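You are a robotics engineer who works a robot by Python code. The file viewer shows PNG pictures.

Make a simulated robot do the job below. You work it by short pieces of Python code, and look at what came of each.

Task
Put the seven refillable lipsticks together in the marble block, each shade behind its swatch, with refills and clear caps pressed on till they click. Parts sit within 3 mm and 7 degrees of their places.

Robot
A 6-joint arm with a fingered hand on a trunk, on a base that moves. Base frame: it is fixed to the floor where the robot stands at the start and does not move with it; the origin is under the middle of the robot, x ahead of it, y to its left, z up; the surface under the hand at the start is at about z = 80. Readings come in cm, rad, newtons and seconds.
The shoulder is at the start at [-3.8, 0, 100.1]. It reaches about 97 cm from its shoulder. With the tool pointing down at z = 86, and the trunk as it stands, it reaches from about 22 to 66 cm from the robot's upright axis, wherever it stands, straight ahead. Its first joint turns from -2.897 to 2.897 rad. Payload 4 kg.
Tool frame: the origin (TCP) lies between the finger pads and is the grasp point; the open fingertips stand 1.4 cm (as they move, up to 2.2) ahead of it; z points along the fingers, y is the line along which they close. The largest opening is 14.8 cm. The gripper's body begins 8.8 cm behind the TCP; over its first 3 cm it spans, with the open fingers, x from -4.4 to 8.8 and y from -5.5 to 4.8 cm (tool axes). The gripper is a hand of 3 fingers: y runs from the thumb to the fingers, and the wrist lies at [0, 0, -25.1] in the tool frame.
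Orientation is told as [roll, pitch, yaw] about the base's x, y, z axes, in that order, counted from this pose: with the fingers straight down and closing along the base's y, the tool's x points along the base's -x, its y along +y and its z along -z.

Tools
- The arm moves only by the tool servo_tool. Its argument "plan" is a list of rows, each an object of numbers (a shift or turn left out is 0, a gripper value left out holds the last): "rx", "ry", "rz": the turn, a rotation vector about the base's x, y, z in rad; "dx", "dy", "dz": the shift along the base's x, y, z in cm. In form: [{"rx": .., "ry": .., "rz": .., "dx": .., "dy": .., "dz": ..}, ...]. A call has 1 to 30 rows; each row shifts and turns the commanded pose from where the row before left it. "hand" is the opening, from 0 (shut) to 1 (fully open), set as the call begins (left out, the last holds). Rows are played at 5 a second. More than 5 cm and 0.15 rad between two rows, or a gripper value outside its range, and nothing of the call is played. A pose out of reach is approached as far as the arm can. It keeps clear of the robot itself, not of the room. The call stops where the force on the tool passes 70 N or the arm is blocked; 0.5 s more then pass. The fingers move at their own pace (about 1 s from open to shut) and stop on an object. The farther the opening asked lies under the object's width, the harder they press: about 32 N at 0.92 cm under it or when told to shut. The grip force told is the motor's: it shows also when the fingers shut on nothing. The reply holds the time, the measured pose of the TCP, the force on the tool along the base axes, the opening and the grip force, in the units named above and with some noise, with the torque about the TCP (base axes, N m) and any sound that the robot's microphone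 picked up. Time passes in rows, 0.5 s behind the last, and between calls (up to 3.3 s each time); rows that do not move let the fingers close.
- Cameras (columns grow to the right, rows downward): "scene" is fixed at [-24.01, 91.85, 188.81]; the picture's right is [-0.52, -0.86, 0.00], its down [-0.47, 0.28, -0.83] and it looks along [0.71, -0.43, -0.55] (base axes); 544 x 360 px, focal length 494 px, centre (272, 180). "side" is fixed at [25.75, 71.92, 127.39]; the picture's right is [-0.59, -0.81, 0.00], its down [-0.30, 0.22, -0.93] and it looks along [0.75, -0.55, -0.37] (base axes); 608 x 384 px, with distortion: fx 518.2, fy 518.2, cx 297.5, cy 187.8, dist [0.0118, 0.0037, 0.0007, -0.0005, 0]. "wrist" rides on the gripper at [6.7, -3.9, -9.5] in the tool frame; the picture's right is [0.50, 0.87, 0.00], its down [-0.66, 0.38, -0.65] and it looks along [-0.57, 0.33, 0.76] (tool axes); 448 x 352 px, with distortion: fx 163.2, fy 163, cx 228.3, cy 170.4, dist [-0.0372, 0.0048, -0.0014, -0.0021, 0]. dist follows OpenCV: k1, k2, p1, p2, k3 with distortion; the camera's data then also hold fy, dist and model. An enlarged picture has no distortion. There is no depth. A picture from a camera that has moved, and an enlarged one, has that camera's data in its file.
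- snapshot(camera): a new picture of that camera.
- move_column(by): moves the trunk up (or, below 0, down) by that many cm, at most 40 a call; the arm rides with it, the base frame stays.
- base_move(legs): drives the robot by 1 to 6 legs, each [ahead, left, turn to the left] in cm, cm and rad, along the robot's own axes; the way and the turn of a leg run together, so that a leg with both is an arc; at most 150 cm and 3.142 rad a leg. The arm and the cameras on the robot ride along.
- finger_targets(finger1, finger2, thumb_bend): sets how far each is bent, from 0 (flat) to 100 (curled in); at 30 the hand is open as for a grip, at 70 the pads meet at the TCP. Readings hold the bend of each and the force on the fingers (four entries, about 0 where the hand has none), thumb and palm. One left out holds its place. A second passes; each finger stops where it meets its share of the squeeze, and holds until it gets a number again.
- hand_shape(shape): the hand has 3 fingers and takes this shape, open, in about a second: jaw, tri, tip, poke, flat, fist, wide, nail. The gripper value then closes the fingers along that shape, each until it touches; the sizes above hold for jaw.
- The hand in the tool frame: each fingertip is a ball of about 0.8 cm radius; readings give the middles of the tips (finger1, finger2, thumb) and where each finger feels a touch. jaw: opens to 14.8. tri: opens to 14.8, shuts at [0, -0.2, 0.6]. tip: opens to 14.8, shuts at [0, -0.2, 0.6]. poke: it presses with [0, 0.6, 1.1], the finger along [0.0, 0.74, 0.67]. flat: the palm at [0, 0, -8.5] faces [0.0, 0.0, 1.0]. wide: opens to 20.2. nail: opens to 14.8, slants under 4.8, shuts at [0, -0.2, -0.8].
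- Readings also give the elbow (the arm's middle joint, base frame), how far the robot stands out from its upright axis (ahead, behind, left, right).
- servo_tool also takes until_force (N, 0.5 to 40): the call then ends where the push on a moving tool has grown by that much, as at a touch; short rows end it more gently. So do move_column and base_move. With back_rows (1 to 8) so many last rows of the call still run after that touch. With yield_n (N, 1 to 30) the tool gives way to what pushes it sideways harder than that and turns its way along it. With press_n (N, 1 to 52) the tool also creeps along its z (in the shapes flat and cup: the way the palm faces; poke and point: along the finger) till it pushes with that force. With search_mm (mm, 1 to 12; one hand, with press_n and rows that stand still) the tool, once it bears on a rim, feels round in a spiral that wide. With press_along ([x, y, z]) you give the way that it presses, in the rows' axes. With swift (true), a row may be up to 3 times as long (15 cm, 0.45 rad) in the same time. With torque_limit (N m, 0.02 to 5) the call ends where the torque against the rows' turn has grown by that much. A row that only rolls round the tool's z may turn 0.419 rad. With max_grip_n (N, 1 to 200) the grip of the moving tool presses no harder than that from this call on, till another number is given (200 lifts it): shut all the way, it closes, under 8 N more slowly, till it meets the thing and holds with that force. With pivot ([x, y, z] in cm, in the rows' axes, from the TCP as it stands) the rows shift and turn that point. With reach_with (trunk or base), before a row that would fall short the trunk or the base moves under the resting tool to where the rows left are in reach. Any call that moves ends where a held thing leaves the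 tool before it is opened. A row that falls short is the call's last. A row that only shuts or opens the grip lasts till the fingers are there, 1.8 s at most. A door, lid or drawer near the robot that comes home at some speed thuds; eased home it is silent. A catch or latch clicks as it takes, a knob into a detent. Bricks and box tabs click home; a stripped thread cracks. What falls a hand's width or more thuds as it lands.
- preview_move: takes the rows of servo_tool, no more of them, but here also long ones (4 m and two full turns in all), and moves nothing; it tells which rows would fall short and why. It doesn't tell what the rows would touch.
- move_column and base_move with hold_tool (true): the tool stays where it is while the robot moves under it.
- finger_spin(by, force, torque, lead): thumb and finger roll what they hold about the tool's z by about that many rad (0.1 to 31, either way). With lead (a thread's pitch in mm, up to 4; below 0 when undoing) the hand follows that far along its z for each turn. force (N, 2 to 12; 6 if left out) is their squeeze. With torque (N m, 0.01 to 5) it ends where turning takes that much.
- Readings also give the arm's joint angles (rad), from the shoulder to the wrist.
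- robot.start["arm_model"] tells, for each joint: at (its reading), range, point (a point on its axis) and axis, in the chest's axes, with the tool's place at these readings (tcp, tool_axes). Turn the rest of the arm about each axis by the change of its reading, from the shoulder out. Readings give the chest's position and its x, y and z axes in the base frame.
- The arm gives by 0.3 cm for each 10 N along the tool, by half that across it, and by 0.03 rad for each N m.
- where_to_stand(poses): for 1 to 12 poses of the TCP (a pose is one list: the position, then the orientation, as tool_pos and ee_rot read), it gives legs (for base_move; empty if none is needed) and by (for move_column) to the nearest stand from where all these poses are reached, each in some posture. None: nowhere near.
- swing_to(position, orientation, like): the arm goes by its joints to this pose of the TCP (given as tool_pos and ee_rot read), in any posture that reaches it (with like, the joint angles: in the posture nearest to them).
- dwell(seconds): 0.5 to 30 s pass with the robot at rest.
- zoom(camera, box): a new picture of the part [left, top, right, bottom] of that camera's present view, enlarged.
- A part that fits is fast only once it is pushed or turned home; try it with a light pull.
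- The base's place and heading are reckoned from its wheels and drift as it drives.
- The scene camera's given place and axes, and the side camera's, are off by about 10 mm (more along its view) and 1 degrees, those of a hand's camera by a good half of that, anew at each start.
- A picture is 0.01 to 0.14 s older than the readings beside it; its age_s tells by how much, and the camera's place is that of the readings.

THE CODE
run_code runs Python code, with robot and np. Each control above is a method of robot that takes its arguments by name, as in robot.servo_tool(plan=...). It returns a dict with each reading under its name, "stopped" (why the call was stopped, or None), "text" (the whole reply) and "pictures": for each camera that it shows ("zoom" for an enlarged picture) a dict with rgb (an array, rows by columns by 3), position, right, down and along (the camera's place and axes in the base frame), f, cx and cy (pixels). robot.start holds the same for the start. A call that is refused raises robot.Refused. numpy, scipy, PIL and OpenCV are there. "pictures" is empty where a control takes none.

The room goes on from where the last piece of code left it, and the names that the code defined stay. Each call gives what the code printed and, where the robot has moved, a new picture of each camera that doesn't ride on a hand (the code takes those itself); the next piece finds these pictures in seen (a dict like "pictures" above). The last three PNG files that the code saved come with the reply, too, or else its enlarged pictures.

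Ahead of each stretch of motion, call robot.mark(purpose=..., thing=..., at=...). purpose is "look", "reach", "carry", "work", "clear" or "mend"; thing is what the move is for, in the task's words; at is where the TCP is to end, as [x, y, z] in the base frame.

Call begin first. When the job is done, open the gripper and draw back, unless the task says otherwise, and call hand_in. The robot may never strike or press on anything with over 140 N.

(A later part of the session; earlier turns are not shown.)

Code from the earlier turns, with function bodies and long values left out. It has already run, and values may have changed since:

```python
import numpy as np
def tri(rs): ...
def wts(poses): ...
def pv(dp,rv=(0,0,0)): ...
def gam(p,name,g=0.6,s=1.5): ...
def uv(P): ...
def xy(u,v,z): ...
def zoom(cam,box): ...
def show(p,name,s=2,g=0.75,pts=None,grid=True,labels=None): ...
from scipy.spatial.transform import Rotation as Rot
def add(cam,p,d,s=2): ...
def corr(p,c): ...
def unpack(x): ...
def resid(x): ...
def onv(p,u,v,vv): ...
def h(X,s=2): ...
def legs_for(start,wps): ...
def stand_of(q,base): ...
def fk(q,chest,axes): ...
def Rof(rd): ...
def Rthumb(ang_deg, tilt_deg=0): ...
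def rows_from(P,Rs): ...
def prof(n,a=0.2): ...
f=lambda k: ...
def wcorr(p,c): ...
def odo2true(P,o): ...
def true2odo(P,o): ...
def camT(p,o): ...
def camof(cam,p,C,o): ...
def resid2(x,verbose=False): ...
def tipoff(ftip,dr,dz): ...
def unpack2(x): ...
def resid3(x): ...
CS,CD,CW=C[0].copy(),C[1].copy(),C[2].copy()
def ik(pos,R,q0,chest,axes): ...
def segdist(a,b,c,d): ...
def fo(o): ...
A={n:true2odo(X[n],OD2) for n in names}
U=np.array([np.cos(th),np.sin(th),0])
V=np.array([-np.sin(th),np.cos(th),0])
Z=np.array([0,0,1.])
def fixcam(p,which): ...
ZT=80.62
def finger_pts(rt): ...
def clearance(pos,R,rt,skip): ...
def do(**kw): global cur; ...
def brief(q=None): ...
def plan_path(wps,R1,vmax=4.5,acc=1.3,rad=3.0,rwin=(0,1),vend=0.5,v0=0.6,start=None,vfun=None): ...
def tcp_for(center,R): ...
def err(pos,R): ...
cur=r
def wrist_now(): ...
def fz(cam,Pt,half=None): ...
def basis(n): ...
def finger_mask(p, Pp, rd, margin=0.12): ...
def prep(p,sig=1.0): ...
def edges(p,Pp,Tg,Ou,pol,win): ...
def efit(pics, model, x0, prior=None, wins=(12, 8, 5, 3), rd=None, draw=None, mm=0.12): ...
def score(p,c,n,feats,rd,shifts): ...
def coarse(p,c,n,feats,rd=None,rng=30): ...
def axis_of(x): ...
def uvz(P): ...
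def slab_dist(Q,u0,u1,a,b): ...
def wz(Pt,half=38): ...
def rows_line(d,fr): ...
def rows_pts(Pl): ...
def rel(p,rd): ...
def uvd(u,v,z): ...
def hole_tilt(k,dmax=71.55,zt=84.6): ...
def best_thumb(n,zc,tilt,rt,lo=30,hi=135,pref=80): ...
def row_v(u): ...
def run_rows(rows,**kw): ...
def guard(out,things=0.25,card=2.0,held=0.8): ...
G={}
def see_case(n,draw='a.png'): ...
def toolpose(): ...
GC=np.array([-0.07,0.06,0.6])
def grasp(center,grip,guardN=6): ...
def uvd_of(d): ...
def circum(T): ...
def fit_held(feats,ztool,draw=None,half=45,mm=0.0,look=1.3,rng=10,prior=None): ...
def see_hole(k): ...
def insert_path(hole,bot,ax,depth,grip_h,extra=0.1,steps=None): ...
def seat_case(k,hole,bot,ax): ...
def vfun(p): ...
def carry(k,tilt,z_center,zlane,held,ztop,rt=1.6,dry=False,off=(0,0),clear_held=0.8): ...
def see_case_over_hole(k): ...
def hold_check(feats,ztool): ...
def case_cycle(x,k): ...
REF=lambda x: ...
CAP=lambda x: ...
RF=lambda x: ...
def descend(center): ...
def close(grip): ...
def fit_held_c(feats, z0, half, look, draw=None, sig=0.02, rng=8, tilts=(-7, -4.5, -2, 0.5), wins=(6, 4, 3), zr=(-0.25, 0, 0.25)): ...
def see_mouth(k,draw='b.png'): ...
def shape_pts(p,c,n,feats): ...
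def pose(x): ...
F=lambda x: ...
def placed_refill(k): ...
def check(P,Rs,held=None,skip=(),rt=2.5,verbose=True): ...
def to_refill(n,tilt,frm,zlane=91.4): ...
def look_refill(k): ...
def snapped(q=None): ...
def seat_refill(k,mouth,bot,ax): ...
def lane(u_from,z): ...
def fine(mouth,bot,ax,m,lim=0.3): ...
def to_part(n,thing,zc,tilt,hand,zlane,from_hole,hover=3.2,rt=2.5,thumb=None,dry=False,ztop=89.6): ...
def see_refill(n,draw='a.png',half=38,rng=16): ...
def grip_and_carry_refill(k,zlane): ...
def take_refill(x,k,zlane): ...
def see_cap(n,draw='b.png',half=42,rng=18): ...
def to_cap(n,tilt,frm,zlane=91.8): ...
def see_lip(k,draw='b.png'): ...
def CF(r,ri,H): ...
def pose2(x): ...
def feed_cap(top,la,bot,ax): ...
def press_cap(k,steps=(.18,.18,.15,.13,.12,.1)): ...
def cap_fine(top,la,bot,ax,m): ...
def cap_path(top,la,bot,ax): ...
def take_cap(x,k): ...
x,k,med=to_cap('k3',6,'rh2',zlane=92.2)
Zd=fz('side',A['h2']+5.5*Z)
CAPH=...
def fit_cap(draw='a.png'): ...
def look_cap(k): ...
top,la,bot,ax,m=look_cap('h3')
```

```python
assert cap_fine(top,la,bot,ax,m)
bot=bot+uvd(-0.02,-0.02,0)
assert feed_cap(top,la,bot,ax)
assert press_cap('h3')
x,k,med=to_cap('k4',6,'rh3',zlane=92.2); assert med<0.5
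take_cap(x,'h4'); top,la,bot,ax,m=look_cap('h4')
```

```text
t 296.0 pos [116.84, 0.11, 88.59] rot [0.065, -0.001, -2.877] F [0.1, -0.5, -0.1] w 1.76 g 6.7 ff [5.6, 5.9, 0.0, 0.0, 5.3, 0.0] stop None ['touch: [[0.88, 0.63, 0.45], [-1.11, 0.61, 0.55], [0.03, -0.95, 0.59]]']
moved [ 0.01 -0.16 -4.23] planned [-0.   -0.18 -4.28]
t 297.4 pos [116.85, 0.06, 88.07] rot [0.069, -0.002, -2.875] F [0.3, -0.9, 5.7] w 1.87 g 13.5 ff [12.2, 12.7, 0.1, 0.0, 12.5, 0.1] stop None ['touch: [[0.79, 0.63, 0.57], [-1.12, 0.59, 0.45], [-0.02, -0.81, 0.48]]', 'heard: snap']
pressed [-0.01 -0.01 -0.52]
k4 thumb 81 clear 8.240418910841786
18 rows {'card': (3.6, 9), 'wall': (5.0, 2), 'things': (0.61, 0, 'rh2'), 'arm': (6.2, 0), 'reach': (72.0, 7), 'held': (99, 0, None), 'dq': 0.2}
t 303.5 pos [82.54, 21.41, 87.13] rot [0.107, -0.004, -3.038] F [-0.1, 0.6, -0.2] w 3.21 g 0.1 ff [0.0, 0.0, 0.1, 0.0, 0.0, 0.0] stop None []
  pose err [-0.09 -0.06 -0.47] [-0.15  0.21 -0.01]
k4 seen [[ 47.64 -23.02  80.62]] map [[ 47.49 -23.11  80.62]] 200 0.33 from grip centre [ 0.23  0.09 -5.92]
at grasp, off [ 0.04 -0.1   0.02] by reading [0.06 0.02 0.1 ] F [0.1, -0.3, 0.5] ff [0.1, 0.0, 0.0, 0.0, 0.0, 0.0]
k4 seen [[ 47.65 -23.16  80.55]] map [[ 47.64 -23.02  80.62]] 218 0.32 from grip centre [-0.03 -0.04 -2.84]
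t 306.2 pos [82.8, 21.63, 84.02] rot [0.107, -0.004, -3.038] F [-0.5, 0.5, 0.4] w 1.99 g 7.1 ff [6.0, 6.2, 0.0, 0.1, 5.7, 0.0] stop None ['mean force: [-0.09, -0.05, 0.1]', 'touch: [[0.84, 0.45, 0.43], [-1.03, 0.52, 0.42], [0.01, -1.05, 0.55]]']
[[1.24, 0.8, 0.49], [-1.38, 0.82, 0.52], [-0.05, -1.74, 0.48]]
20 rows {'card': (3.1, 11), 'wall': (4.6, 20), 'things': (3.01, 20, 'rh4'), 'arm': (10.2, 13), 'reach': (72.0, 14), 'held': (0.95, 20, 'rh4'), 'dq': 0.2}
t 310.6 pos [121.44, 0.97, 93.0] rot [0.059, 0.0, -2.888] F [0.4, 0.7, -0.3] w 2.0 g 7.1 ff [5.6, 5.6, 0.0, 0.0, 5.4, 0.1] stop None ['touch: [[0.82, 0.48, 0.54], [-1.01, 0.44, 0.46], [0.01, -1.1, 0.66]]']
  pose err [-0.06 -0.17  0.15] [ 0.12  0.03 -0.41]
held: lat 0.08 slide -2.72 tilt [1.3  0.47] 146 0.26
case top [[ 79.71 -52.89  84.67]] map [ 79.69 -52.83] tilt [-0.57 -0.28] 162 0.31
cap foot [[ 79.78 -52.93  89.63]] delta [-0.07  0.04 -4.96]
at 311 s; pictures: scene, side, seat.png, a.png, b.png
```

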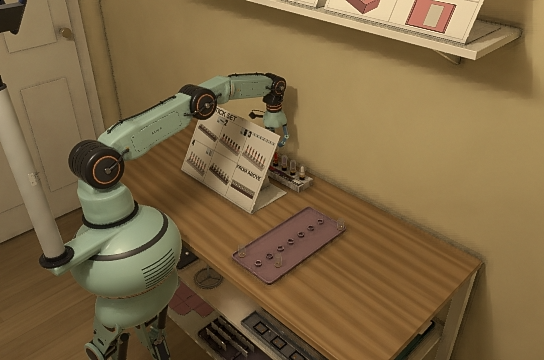

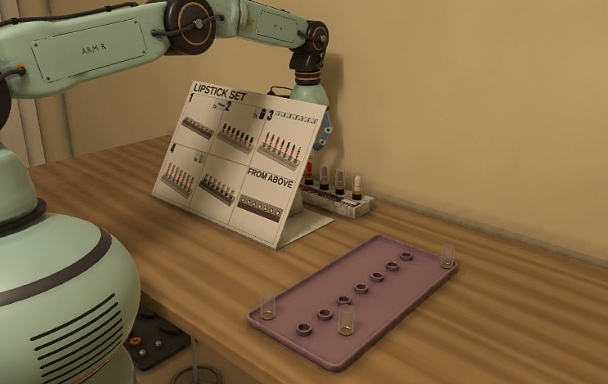

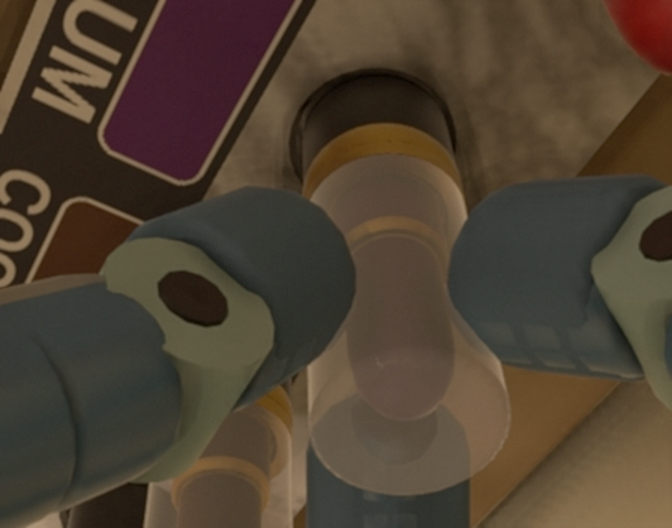

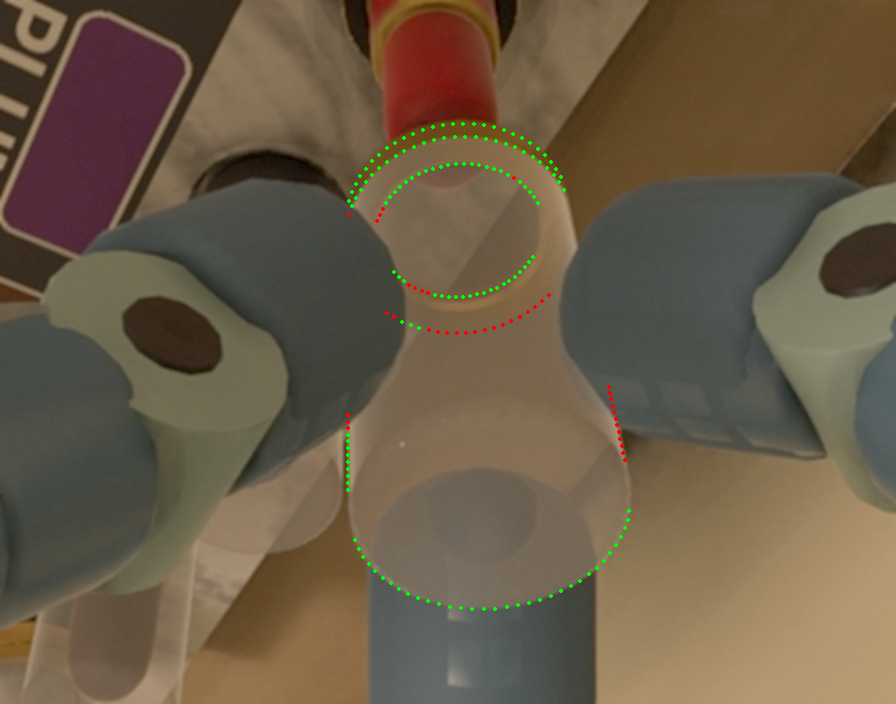

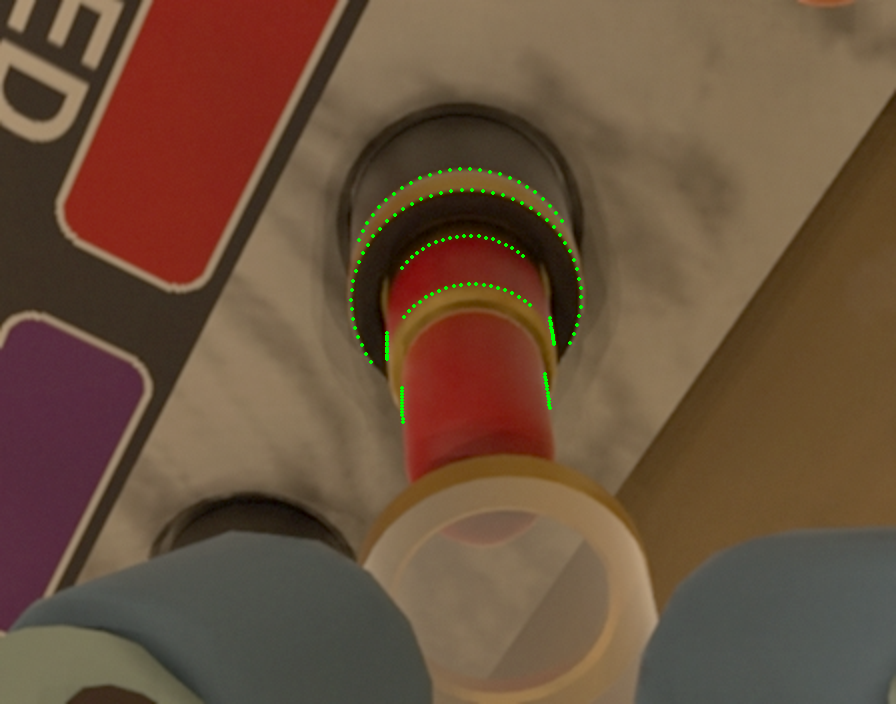

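```python
assert cap_fine(top,la,bot,ax,m)
assert feed_cap(top,la,bot,ax)
assert press_cap('h4')
x,k,med=to_cap('k1',6.5,'rh4',zlane=92.2); assert med<0.5
take_cap(x,'h5'); top,la,bot,ax,m=look_cap('h5')
```

```text
t 313.4 pos [121.42, 1.16, 88.6] rot [0.059, 0.002, -2.887] F [0.6, -0.1, 0.0] w 2.0 g 7.0 ff [6.0, 5.5, 0.1, 0.0, 5.9, 0.1] stop None ['touch: [[0.8, 0.56, 0.52], [-1.0, 0.5, 0.5], [-0.06, -1.03, 0.48]]']
moved [-0.09  0.2  -4.48] planned [-0.11  0.03 -4.46]
t 314.8 pos [121.35, 0.93, 88.04] rot [0.062, 0.002, -2.887] F [0.1, 0.1, 7.5] w 1.99 g 14.1 ff [12.4, 12.2, 0.0, 0.0, 12.9, 0.1] stop None ['touch: [[0.75, 0.51, 0.54], [-0.97, 0.47, 0.44], [-0.03, -1.09, 0.45]]', 'heard: snap']
pressed [-0.14 -0.11 -0.55]
k1 thumb 81 clear 6.37994904121337
23 rows {'card': (3.6, 11), 'wall': (4.5, 0), 'things': (0.59, 0, 'rh3'), 'arm': (6.0, 0), 'reach': (72.2, 8), 'held': (99, 0, None), 'dq': 0.22}
t 321.6 pos [82.38, 37.05, 87.24] rot [0.117, 0.002, -3.027] F [-0.1, 0.3, 0.0] w 3.16 g 0.1 ff [0.0, 0.1, 0.0, 0.0, 0.1, 0.0] stop None []
  pose err [ 0.14 -0.01 -0.36] [-0.19 -0.14  0.62]
k1 seen [[51.37 -7.96 80.71]] map [[51.12 -7.95 80.62]] 191 0.27 from grip centre [ 0.29 -0.03 -6.  ]
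at grasp, off [ 0.03  0.08 -0.03] by reading [ 0.12 -0.01 -0.06] F [-0.8, 0.1, -0.3] ff [0.0, 0.1, 0.0, 0.1, 0.0, 0.0]
k1 seen [[51.37 -7.88 80.64]] map [[51.37 -7.96 80.67]] 207 0.25 from grip centre [-0.03  0.   -2.74]
t 324.1 pos [82.59, 37.16, 83.95] rot [0.117, 0.001, -3.027] F [0.3, -0.7, 0.3] w 1.48 g 7.3 ff [5.0, 5.3, 0.0, 0.0, 5.2, 0.0] stop None ['mean force: [0.13, 0.18, 0.26]', 'touch: [[0.9, 0.52, 0.54], [-1.02, 0.57, 0.6], [0.02, -1.05, 0.7]]']
[[1.45, 0.83, 0.66], [-1.47, 0.84, 0.73], [0.02, -1.53, 0.58]]
25 rows {'card': (3.0, 14), 'wall': (4.9, 25), 'things': (3.07, 25, 'rh5'), 'arm': (10.3, 25), 'reach': (71.9, 17), 'held': (0.95, 25, 'rh5'), 'dq': 0.22}
t 329.6 pos [126.07, 2.32, 92.95] rot [0.061, 0.003, -2.89] F [-0.3, -0.5, -0.7] w 1.57 g 4.9 ff [4.7, 4.9, 0.0, 0.0, 4.4, 0.1] stop None ['touch: [[0.91, 0.51, 0.62], [-1.04, 0.61, 0.65], [0.05, -0.87, 0.64]]']
  pose err [ 0.05 -0.21  0.1 ] [ 0.29 -0.1  -0.53]
held: lat -0.06 slide -2.65 tilt [-0.24 -0.86] 149 0.39
case top [[ 84.47 -52.92  84.64]] map [ 84.47 -52.88] tilt [-0.9  -0.68] 162 0.24
cap foot [[ 84.61 -52.78  89.64]] delta [-0.14 -0.14 -5.  ]
at 330 s; pictures: scene, side, seat.png, a.png, b.png
```

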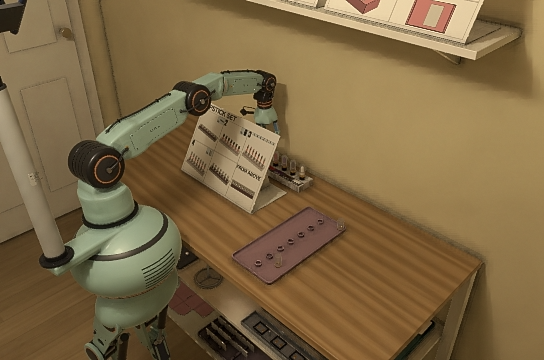

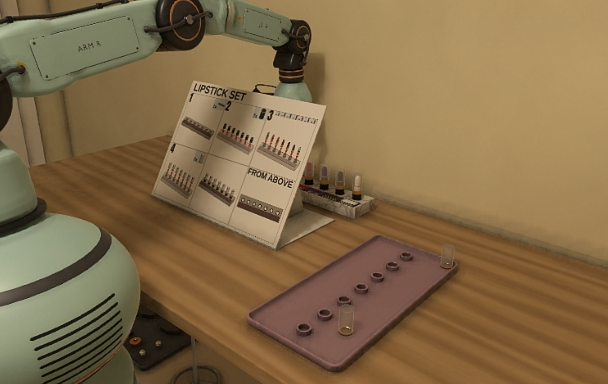

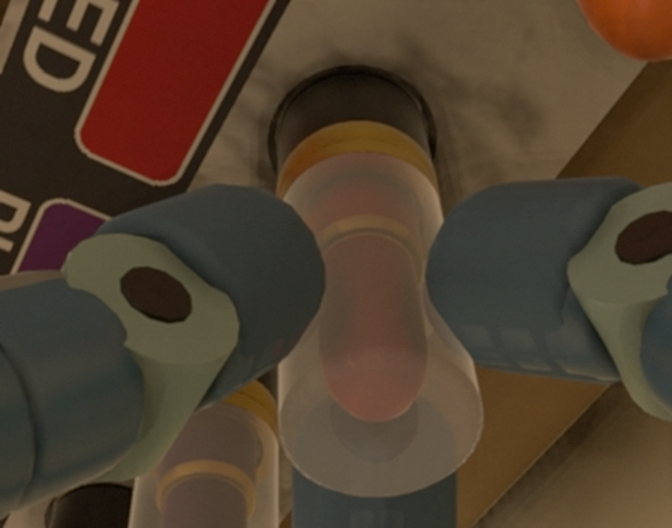

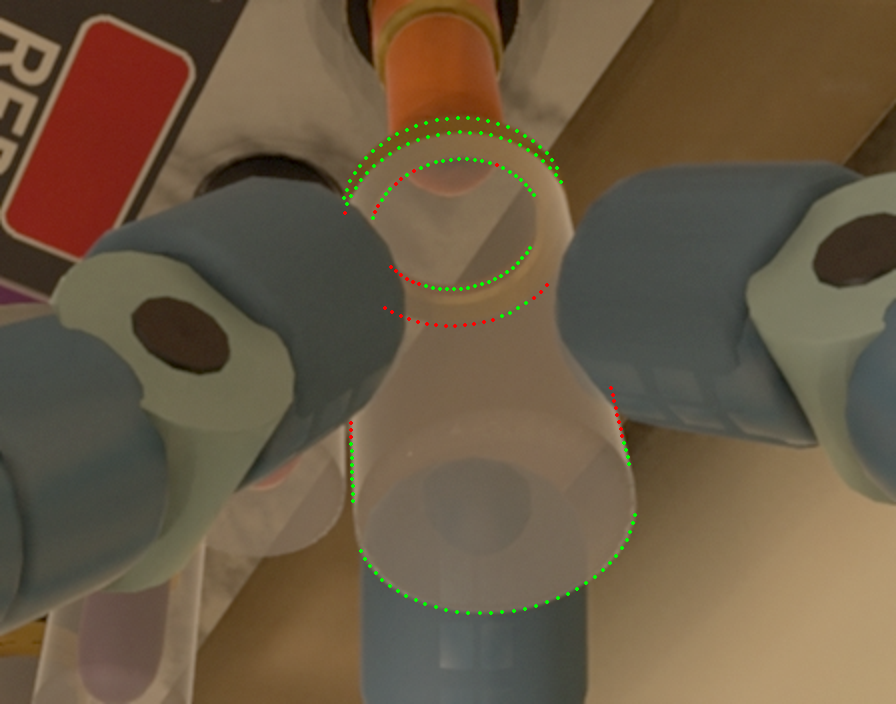

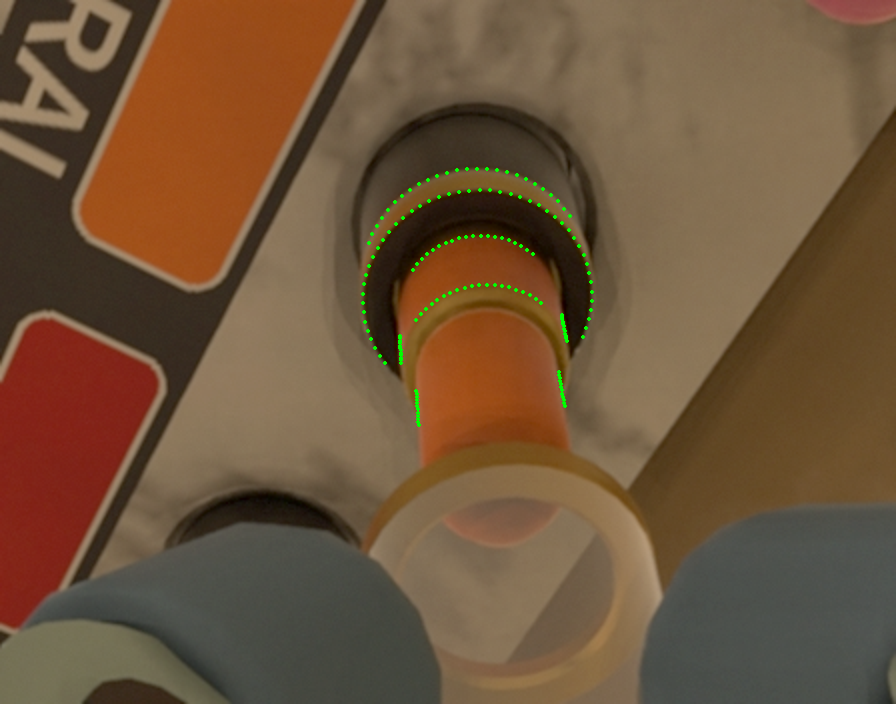

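```python
assert cap_fine(top,la,bot,ax,m)
assert feed_cap(top,la,bot,ax)
assert press_cap('h5')
x,k,med=to_cap('k2',7.5,'rh5',zlane=92.2); assert med<0.5
take_cap(x,'h6'); top,la,bot,ax,m=look_cap('h6')
```

```text
t 332.2 pos [125.88, 2.24, 88.44] rot [0.061, 0.003, -2.89] F [0.0, 0.0, -0.1] w 1.63 g 4.9 ff [4.8, 4.9, 0.0, 0.0, 4.9, 0.0] stop None ['touch: [[0.9, 0.43, 0.57], [-1.0, 0.44, 0.57], [0.01, -1.05, 0.57]]']
moved [-0.28  0.01 -4.5 ] planned [-0.16 -0.14 -4.5 ]
t 333.7 pos [125.98, 2.15, 87.8] rot [0.064, 0.005, -2.888] F [0.0, 1.5, 6.0] w 1.68 g 14.1 ff [13.3, 13.5, 0.0, 0.0, 13.8, 0.0] stop None ['touch: [[0.91, 0.52, 0.46], [-1.03, 0.51, 0.52], [0.04, -0.96, 0.63]]', 'heard: snap']
pressed [ 0.01 -0.13 -0.47]
k2 thumb 81 clear 24.474260587831363
24 rows {'card': (3.7, 12), 'wall': (4.6, 2), 'things': (0.47, 0, 'rh4'), 'arm': (6.0, 0), 'reach': (72.1, 10), 'held': (99, 0, None), 'dq': 0.18}
t 340.8 pos [72.6, 29.43, 87.12] rot [0.13, -0.006, -3.032] F [-0.7, -0.7, -0.2] w 3.29 g 0.1 ff [0.0, 0.0, 0.0, 0.0, 0.1, 0.0] stop None []
  pose err [ 0.02  0.04 -0.47] [0.01 0.35 0.34]
k2 seen [[ 40.   -12.91  80.65]] map [[ 39.81 -12.89  80.62]] 205 0.24 from grip centre [ 0.3  -0.04 -6.  ]
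at grasp, off [ 0.04  0.07 -0.13] by reading [ 0.08 -0.09 -0.19] F [0.4, -0.8, 0.8] ff [0.1, 0.1, 0.0, 0.0, 0.1, 0.1]
k2 seen [[ 40.07 -12.77  80.56]] map [[ 40.   -12.91  80.64]] 205 0.32 from grip centre [ 0.03  0.07 -2.7 ]
t 343.5 pos [72.88, 29.37, 83.82] rot [0.131, -0.005, -3.033] F [0.1, -1.2, -0.3] w 1.91 g 4.5 ff [4.0, 4.4, 0.1, 0.0, 3.9, 0.0] stop None ['mean force: [-0.17, -0.29, 0.38]', 'touch: [[0.89, 0.44, 0.53], [-0.87, 0.47, 0.57], [-0.1, -1.18, 0.61]]']
[[1.46, 0.8, 0.64], [-1.33, 0.83, 0.6], [-0.02, -1.8, 0.52]]
26 rows {'card': (3.0, 14), 'wall': (4.8, 25), 'things': (2.97, 26, 'rh6'), 'arm': (10.0, 26), 'reach': (71.4, 16), 'held': (0.95, 26, 'rh6'), 'dq': 0.16}
t 349.1 pos [130.67, 3.54, 93.09] rot [0.091, 0.002, -2.88] F [0.3, 0.0, -0.1] w 1.92 g 4.9 ff [3.5, 4.4, 0.0, 0.0, 4.8, 0.0] stop None ['touch: [[0.83, 0.53, 0.49], [-0.97, 0.54, 0.63], [-0.03, -1.09, 0.58]]']
  pose err [0.03 0.05 0.24] [-0.18 -0.17  0.05]
held: lat -0.02 slide -2.63 tilt [-1.13  1.63] 153 0.4
case top [[ 89.13 -53.02  84.6 ]] map [ 89.25 -52.93] tilt [-0.77 -0.74] 162 0.23
cap foot [[ 89.27 -52.86  89.71]] delta [-0.15 -0.17 -5.11]
at 349 s; pictures: scene, side, seat.png, a.png, b.png
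```

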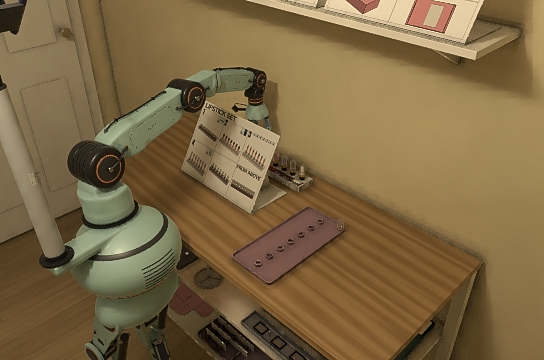

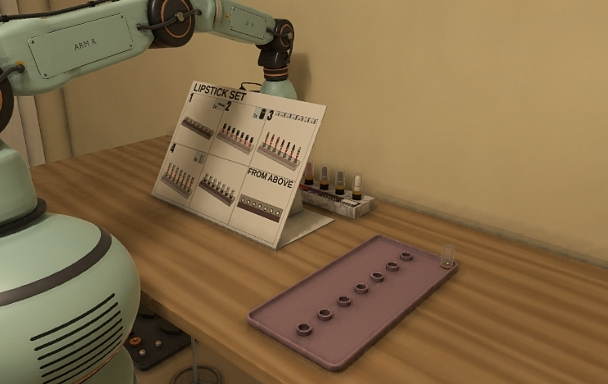

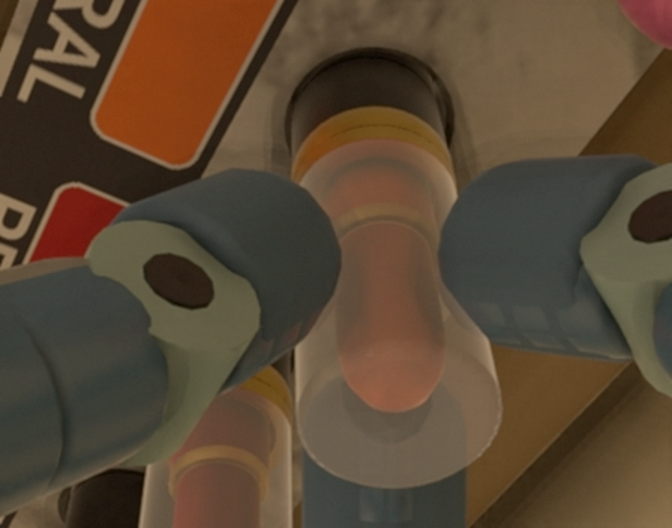

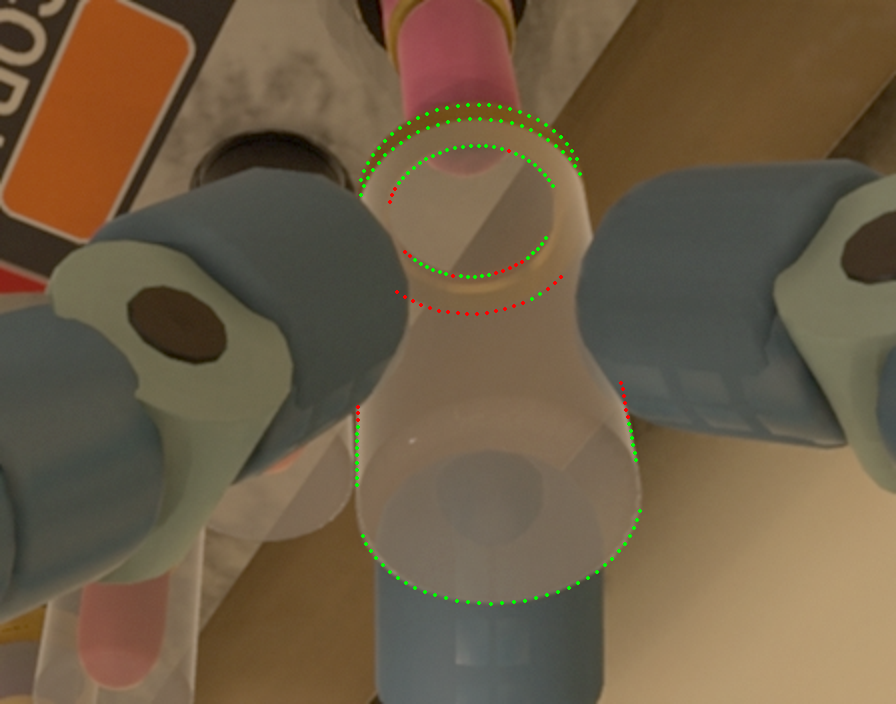

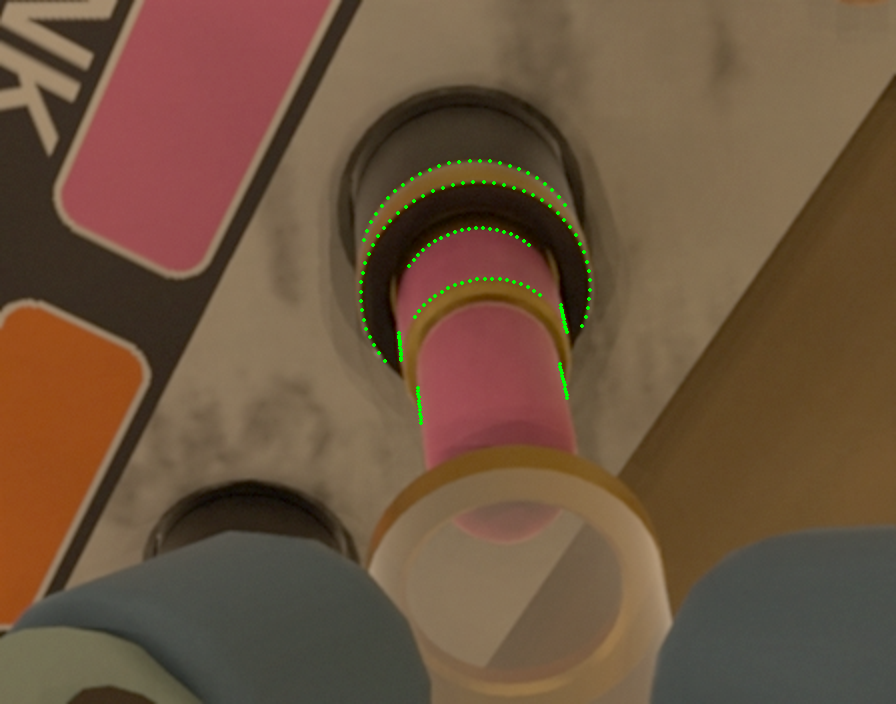

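```python
assert cap_fine(top,la,bot,ax,m)
assert feed_cap(top,la,bot,ax)
assert press_cap('h6')
x,k,med=to_cap('k7',9.5,'rh6',zlane=92.2); assert med<0.5
take_cap(x,'h7'); top,la,bot,ax,m=look_cap('h7')
```

```text
t 351.8 pos [130.6, 3.22, 88.45] rot [0.091, 0.004, -2.88] F [-0.1, -0.6, 0.5] w 1.93 g 4.8 ff [3.7, 4.4, 0.0, 0.0, 4.7, 0.0] stop None ['touch: [[0.98, 0.49, 0.45], [-0.99, 0.54, 0.57], [0.0, -1.09, 0.59]]']
moved [-0.1  -0.32 -4.4 ] planned [-0.15 -0.22 -4.61]
t 353.2 pos [130.66, 3.27, 87.89] rot [0.093, 0.004, -2.88] F [0.1, 1.7, 6.9] w 2.0 g 14.1 ff [12.4, 13.0, 0.0, 0.0, 13.1, 0.1] stop None ['touch: [[0.9, 0.56, 0.47], [-0.92, 0.46, 0.49], [0.01, -1.1, 0.48]]', 'heard: snap']
pressed [ 0.13  0.13 -0.68]
k7 thumb 81 clear 24.09247073717992
21 rows {'card': (3.6, 14), 'wall': (4.7, 0), 'things': (0.6, 0, 'rh5'), 'arm': (5.8, 0), 'reach': (71.4, 0), 'held': (99, 0, None), 'dq': 0.08}
t 359.6 pos [77.19, 1.51, 87.17] rot [0.163, -0.001, -3.04] F [-0.5, 0.2, 0.4] w 3.15 g 0.2 ff [0.0, 0.0, 0.0, 0.1, 0.0, 0.0] stop None []
  pose err [-0.11 -0.1  -0.42] [ 0.15  0.07 -0.12]
k7 seen [[ 37.17 -41.    80.7 ]] map [[ 37.21 -40.96  80.62]] 209 0.3 from grip centre [ 0.15 -0.02 -5.95]
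at grasp, off [ 0.05  0.09 -0.15] by reading [ 0.11  0.01 -0.04] F [0.1, 0.4, -1.6] ff [0.0, 0.0, 0.0, 0.0, 0.0, 0.1]
k7 seen [[ 37.25 -40.98  80.55]] map [[ 37.17 -41.    80.66]] 193 0.36 from grip centre [ 0.04 -0.07 -2.71]
t 362.3 pos [77.36, 1.6, 83.99] rot [0.163, -0.002, -3.04] F [0.3, 0.5, 0.3] w 2.04 g 6.8 ff [5.9, 5.9, 0.1, 0.0, 5.5, 0.0] stop None ['mean force: [0.09, -0.26, -0.21]', 'touch: [[0.9, 0.44, 0.51], [-0.89, 0.64, 0.51], [0.01, -1.03, 0.64]]']
[[1.4, 0.81, 0.52], [-1.52, 0.91, 0.46], [0.02, -1.61, 0.54]]
23 rows {'card': (3.0, 9), 'wall': (5.3, 22), 'things': (2.97, 23, 'rh7'), 'arm': (9.8, 23), 'reach': (71.2, 23), 'held': (0.95, 23, 'rh7'), 'dq': 0.08}
t 367.3 pos [135.38, 4.9, 92.99] rot [0.126, 0.002, -2.885] F [-0.7, -0.6, -0.5] w 2.03 g 7.3 ff [5.5, 5.3, 0.0, 0.0, 5.2, 0.1] stop None ['touch: [[0.92, 0.48, 0.46], [-1.01, 0.59, 0.56], [0.03, -0.98, 0.53]]']
  pose err [ 0.01 -0.    0.14] [-0.18 -0.17 -0.24]
held: lat 0.02 slide -3.68 tilt [0.78 8.08] 131 0.66
case top [[ 94.03 -53.15  84.69]] map [ 94.04 -52.98] tilt [-0.79 -0.58] 162 0.18
cap foot [[ 94.14 -53.26  88.85]] delta [-0.11  0.11 -4.15]
at 367 s; pictures: scene, side, seat.png, a.png, b.png
```

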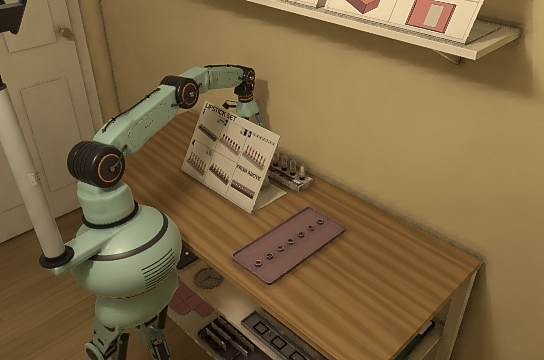

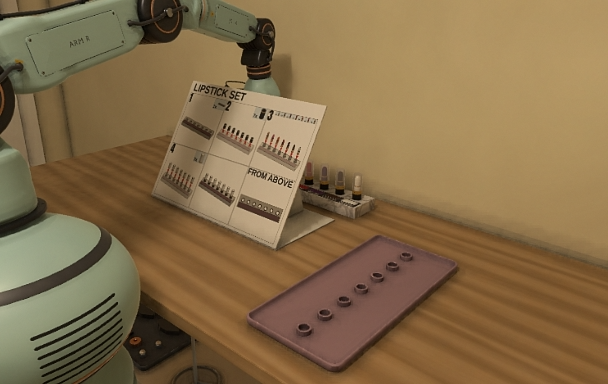

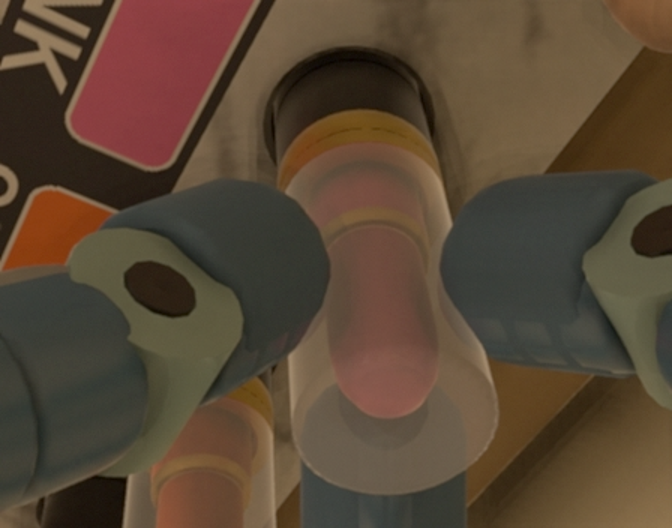

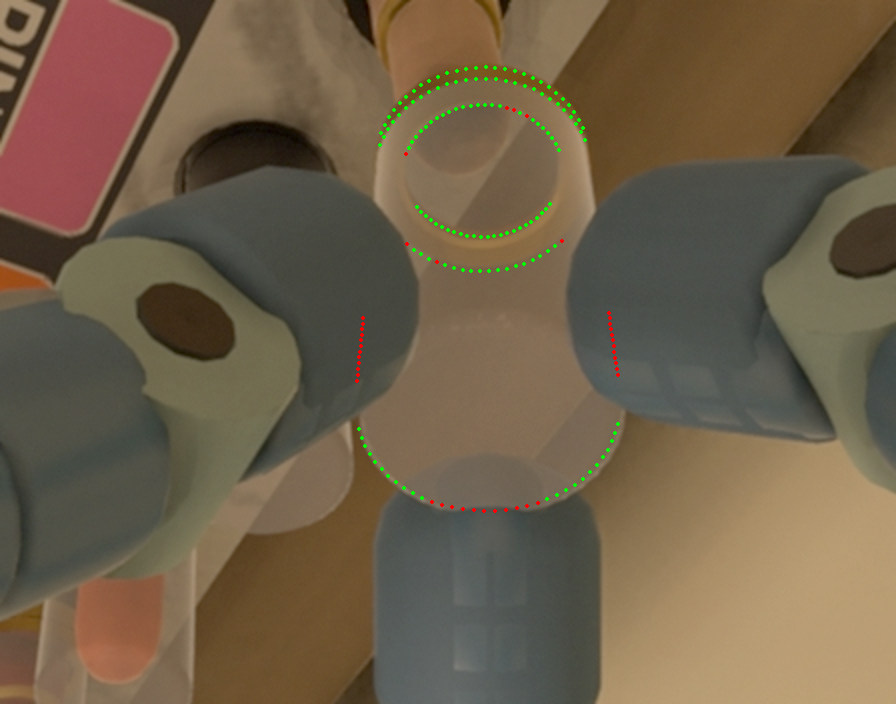

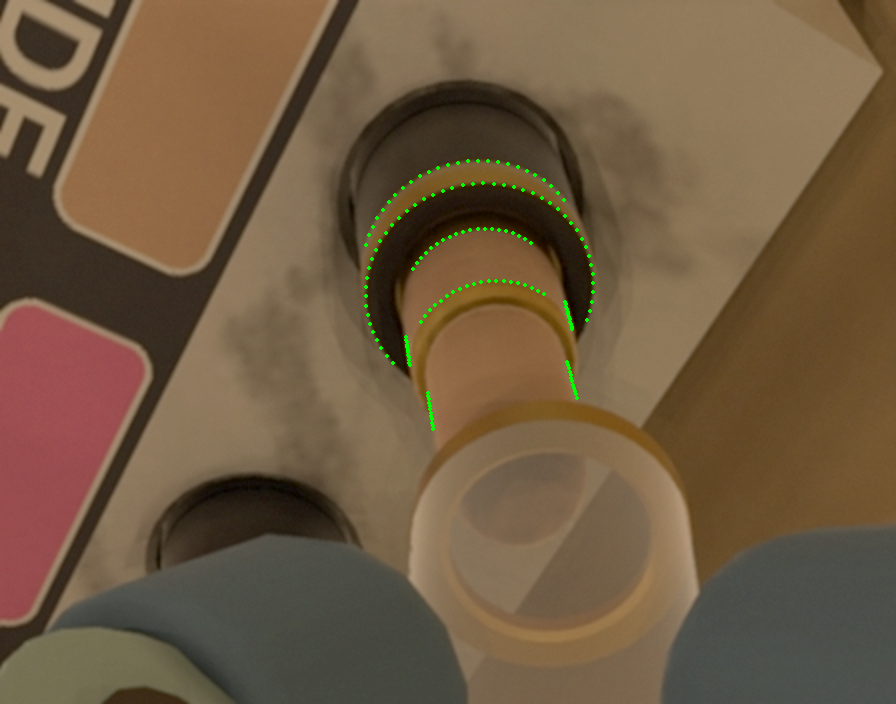

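```python
print(cur['text'])
print(G)
print(uvz(top),uvz(bot),la,ax,m)
```

```text
time: 367.3
tool_pos: [135.38, 4.9, 92.99]
ee_rot: [0.126, 0.002, -2.885]
contact_force: [-0.7, -0.6, -0.5]
wrist_torque: [0.02, -0.02, 0.02]
grip_width: 2.03
gripper_force: 7.3
shape: jaw
bend: [66.0, 65.0, 65.0]
finger forces: [5.5, 5.3, 0.0, 0.0, 5.2, 0.1]
fingertips: [[1.33, 0.74, 0.49], [-1.43, 0.77, 0.44], [0.02, -1.61, 0.54]]
touch: [[0.92, 0.48, 0.46], [-1.01, 0.59, 0.56], [0.03, -0.98, 0.53]]
joint angles: [1.485, 1.234, 0.0, 0.6, 0.082, 1.176, 0.178]
elbow: [119.84, 39.11, 123.12]
joints allow a turn about the tool's z of: [2.793, -3.142]
trunk travel left (down, up): [-29.8, 1.8]
robot x, y, heading: [104.29, 72.03, 0.37]
stands out: [26.0, 26.0, 34.5, 77.7]
chest position: [100.22, 70.54, 115.35]
chest axes: [[0.9274, 0.3601, -0.1014], [-0.362, 0.9322, 0.0002], [0.0945, 0.0365, 0.9949]]
{'n': 'k7', 'R': array([[ 0.99,  0.1 ,  0.02],
       [ 0.1 , -0.98, -0.16],
       [ 0.  ,  0.17, -0.99]]), 'zc': 83.4, 'thing': 'clear cap', 'pg': array([77.3 ,  1.61, 83.99]), 'last': 'clear cap', 'k': 'h7', 'Rh': array([[ 0.97,  0.26,  0.03],
       [ 0.26, -0.96, -0.12],
       [ 0.  ,  0.12, -0.99]]), 'pending': (array([125.86,   2.29,  82.95]), array([99.14, -1.94, 87.34]), array([0.28, 0.18, 0.94])), 'ztool': np.float64(-0.35768096588421444), 'drop': 4.7, 'slide': np.float64(-3.6757421707458837)}
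[[ 94.03 -53.15  84.69]] [[ 94.14 -53.26  88.85]] [-0.01 -0.01  1.  ] [-0.02  0.14  0.99] 0.6605124500308418
at 367 s; pictures: none, as the robot has not moved
```

```python
top,la,bot,ax,m=look_cap('h7')
print(uvz(top),uvz(bot),uvd_of(la),uvd_of(ax),m,G['slide'])
t0,R0=toolpose(); print('tcp',uvz(t0),'tool z',uvd_of(R0[:,2]))
show(wz(t0-3.5*Z,70),'cap7.png',grid=False,s=1.5)
```

```text
held: lat 0.05 slide -3.59 tilt [0.38 7.27] 143 0.42
case top [[ 94.03 -53.15  84.69]] map [ 94.04 -52.98] tilt [-0.78 -0.56] 162 0.2
cap foot [[ 94.18 -53.23  88.92]] delta [-0.15  0.07 -4.23]
[[ 94.03 -53.15  84.69]] [[ 94.18 -53.23  88.92]] [-0.01 -0.01  1.  ] [0.01 0.13 0.99] 0.4190970509913259 -3.5947291503796626
tcp [[ 94.22 -52.58  93.07]] tool z [ 0.   -0.13 -0.99]
at 367 s; pictures: a.png, b.png, cap7.png
```

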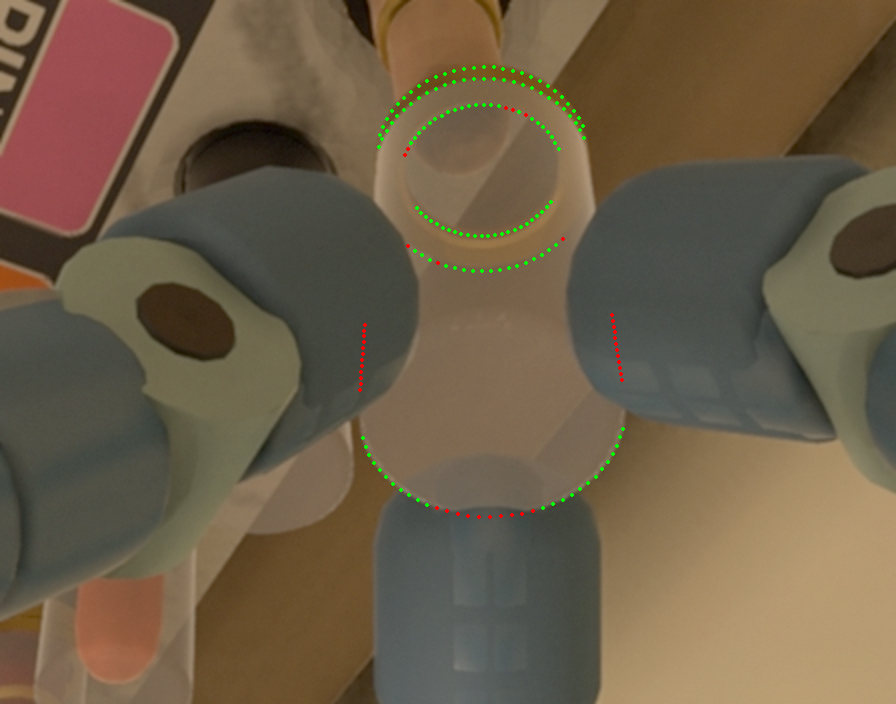

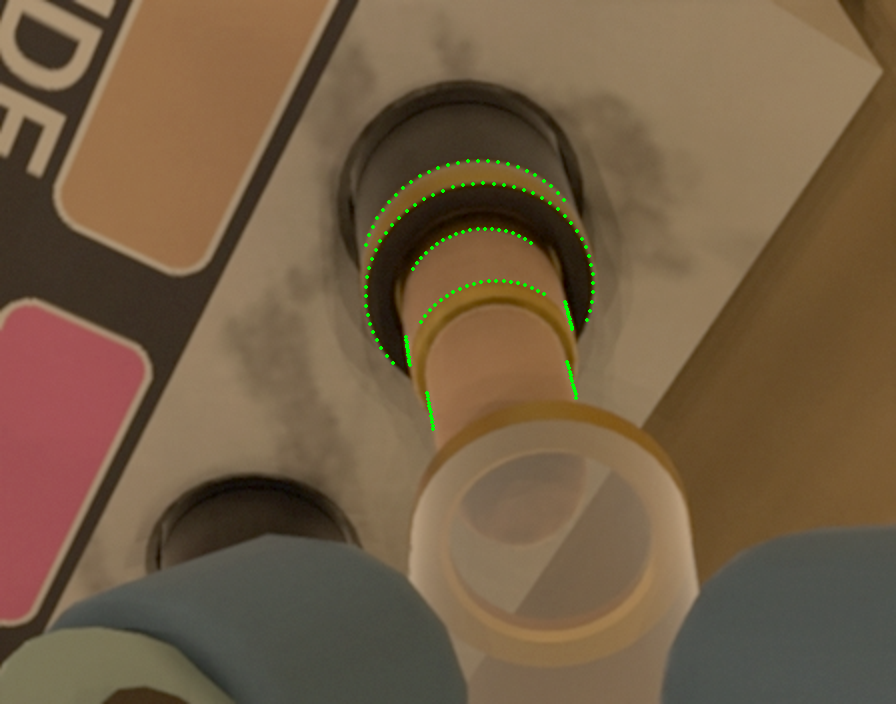

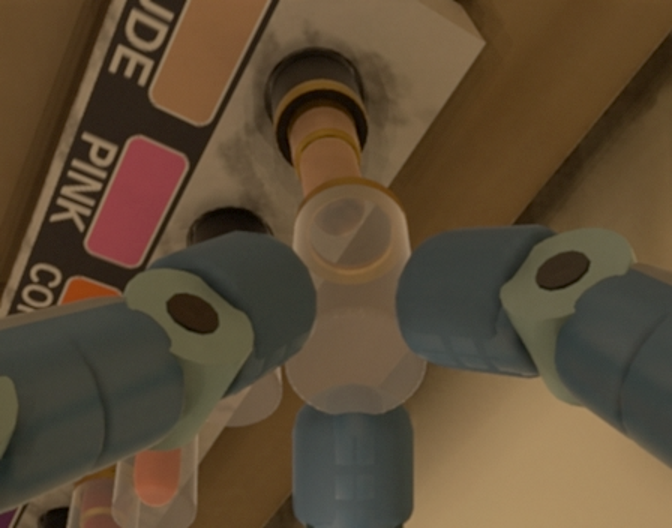

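```python
t0,R0=toolpose()
for deg in (1.5,3,4.5,6):
    w=np.cross(ax,la); w=w/np.linalg.norm(w)*np.radians(deg)
    Rr=Rot.from_rotvec(w).as_matrix()
    t1=bot+Rr@(t0-bot)+(top-bot)*[1,1,0]-2.0*Z
    d=t1-t0
    r=robot.preview_move(plan=[dict(dx=float(d[0]),dy=float(d[1]),dz=float(d[2]),rx=float(w[0]),ry=float(w[1]),rz=float(w[2])),dict(dz=-2.4)])
    print(deg,r['text'][:300])
    check([t0,t1,t1-2.4*Z],[R0,Rr@R0,Rr@R0],skip=['h7','rh7'])
```

```text
1.5 every row is in reach
fingertips at the last pose, as now bent (base frame): [[136.7, 4.2, 88.0], [134.0, 3.5, 88.0], [134.8, 6.2, 87.8]]
2 rows {'card': (4.3, 2), 'wall': (5.1, 1), 'things': (0.59, 2, 'rh6'), 'arm': (6.2, 2), 'reach': (71.6, 2), 'held': (99, 0, None), 'dq': 0.09}
3 every row is in reach
fingertips at the last pose, as now bent (base frame): [[136.7, 4.1, 88.0], [134.0, 3.4, 88.0], [134.8, 6.1, 87.9]]
2 rows {'card': (4.5, 2), 'wall': (4.8, 2), 'things': (0.62, 2, 'rh6'), 'arm': (5.5, 2), 'reach': (72.3, 2), 'held': (99, 0, None), 'dq': 0.29}
4.5 would fall short: row 1 (row 1: the arm is stretched; short by 0.6 cm and 0.017 rad; no clear posture reaches the last pose from here; it does with the base -7.1 cm ahead and -7.1 to the left; it does with the tool turned by [-0.244, -0.07, 0.0] rad about the base axes; with reach_with the robot loo
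2 rows {'card': (4.7, 2), 'wall': (4.4, 2), 'things': (0.66, 2, 'rh6'), 'arm': (5.0, 2), 'reach': (72.8, 2), 'held': (99, 0, None), 'dq': 0.39}
6 would fall short: row 1 (row 1: the arm is stretched; short by 1.0 cm and 0.052 rad; no clear posture reaches the last pose from here; it does with the base 0.0 cm ahead and -10.0 to the left; it does with the tool turned by [-0.262, -0.454, 0.0] rad about the base axes; with reach_with the robot lo
2 rows {'card': (4.8, 0), 'wall': (4.0, 1), 'things': (0.7, 2, 'rh6'), 'arm': (5.1, 2), 'reach': (73.3, 1), 'held': (99, 0, None), 'dq': 0.39}
at 367 s; pictures: scene, side
```

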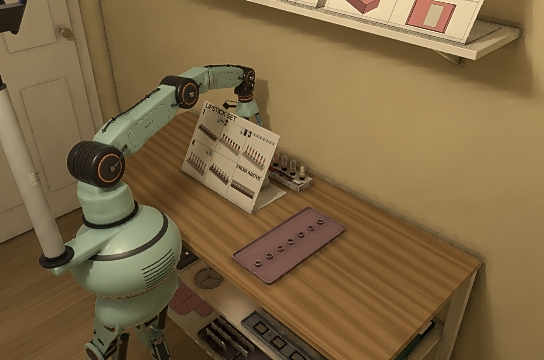

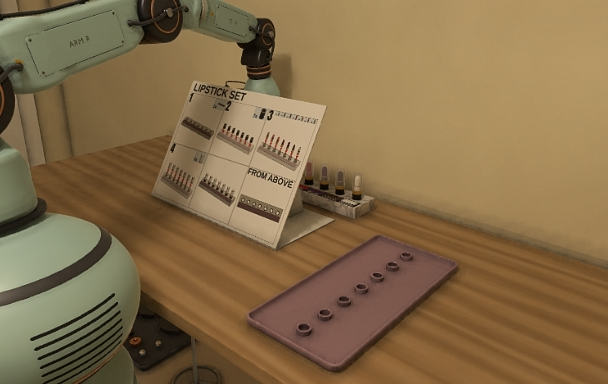

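```python
R0=np.diag([-1.,1,-1])   # restore the reference pose
t0,Rt=toolpose(); print(np.round(Rot.from_matrix(Rof(cur)@Rt.T).as_rotvec(),4))
wv=np.cross(ax,la); wv=wv/np.linalg.norm(wv)*np.radians(2.3)
ax2=Rot.from_rotvec(wv).as_matrix()@ax
gap=(bot-top)[2]; dd=(top-bot)*[1,1,0]; lh=la*[1,1,0]/la[2]; st=-((ax2-la)*[1,1,0])*3.6*0.6
PP=[t0]; RR=[Rt]
for hgt,f,g in ((4.1,0.5,0.25),(3.85,0.9,0.55),(3.5,1,0.85),(3.02,1,1),(2.54,1,1),(2.06,1,1),(1.65,1,1),(1.35,1,1),(1.05,1,1),(0.75,1,1),(0.5,1,1)):
    Rr=Rot.from_rotvec(wv*g).as_matrix()
    foot=bot+f*(dd+lh*min(hgt,1.6))+st*np.clip((1.5-hgt)/1.1,0,1)-(gap-hgt)*Z
    PP.append(foot+Rr@(t0-bot)); RR.append(Rr@Rt)
rows=rows_from(PP,RR)
out=check(PP,RR,skip=['h7','rh7']); print(uvz(PP[-1]),uvd_of(st))
pv=robot.preview_move(plan=rows+[dict(dz=-0.9)]); print(pv['text'][:200])
assert 'every row is in reach' in pv['text']
robot.mark(purpose='work',thing='clear cap',at=[float(v) for v in PP[-1]-0.5*Z])
do(plan=rows,until_force=5); brief(); t1,R1=toolpose(); print('moved',uvd_of(t1-t0),'planned',uvd_of(PP[-1]-t0)); print(cur['fingertips'])
show(wz(t1-3.0*Z,60),'cap7.png',grid=False,s=1.5)
```

```text
[ 0.  0. -0.]
11 rows {'card': (4.7, 9), 'wall': (4.7, 11), 'things': (0.85, 11, 'rh6'), 'arm': (6.3, 11), 'reach': (72.2, 11), 'held': (99, 0, None), 'dq': 0.06}
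[[ 94.   -52.87  89.36]] [-0.03 -0.21  0.  ]
every row is in reach
fingertips at the last pose, as now bent (base frame): [[136.7, 4.0, 87.8], [134.0, 3.3, 87.8], [134.9, 6.0, 87.6]]
t 369.8 pos [135.36, 4.53, 89.18] rot [0.085, 0.005, -2.885] F [0.6, 0.4, 0.5] w 2.01 g 7.0 ff [5.9, 5.4, 0.1, 0.0, 5.4, 0.1] stop None ['touch: [[0.87, 0.45, 0.53], [-1.09, 0.64, 0.57], [0.02, -1.04, 0.5]]']
moved [-0.26 -0.32 -3.99] planned [-0.21 -0.29 -3.7 ]
[[1.39, 0.76, 0.47], [-1.39, 0.88, 0.49], [0.02, -1.61, 0.54]]
at 370 s; pictures: scene, side, cap7.png
```

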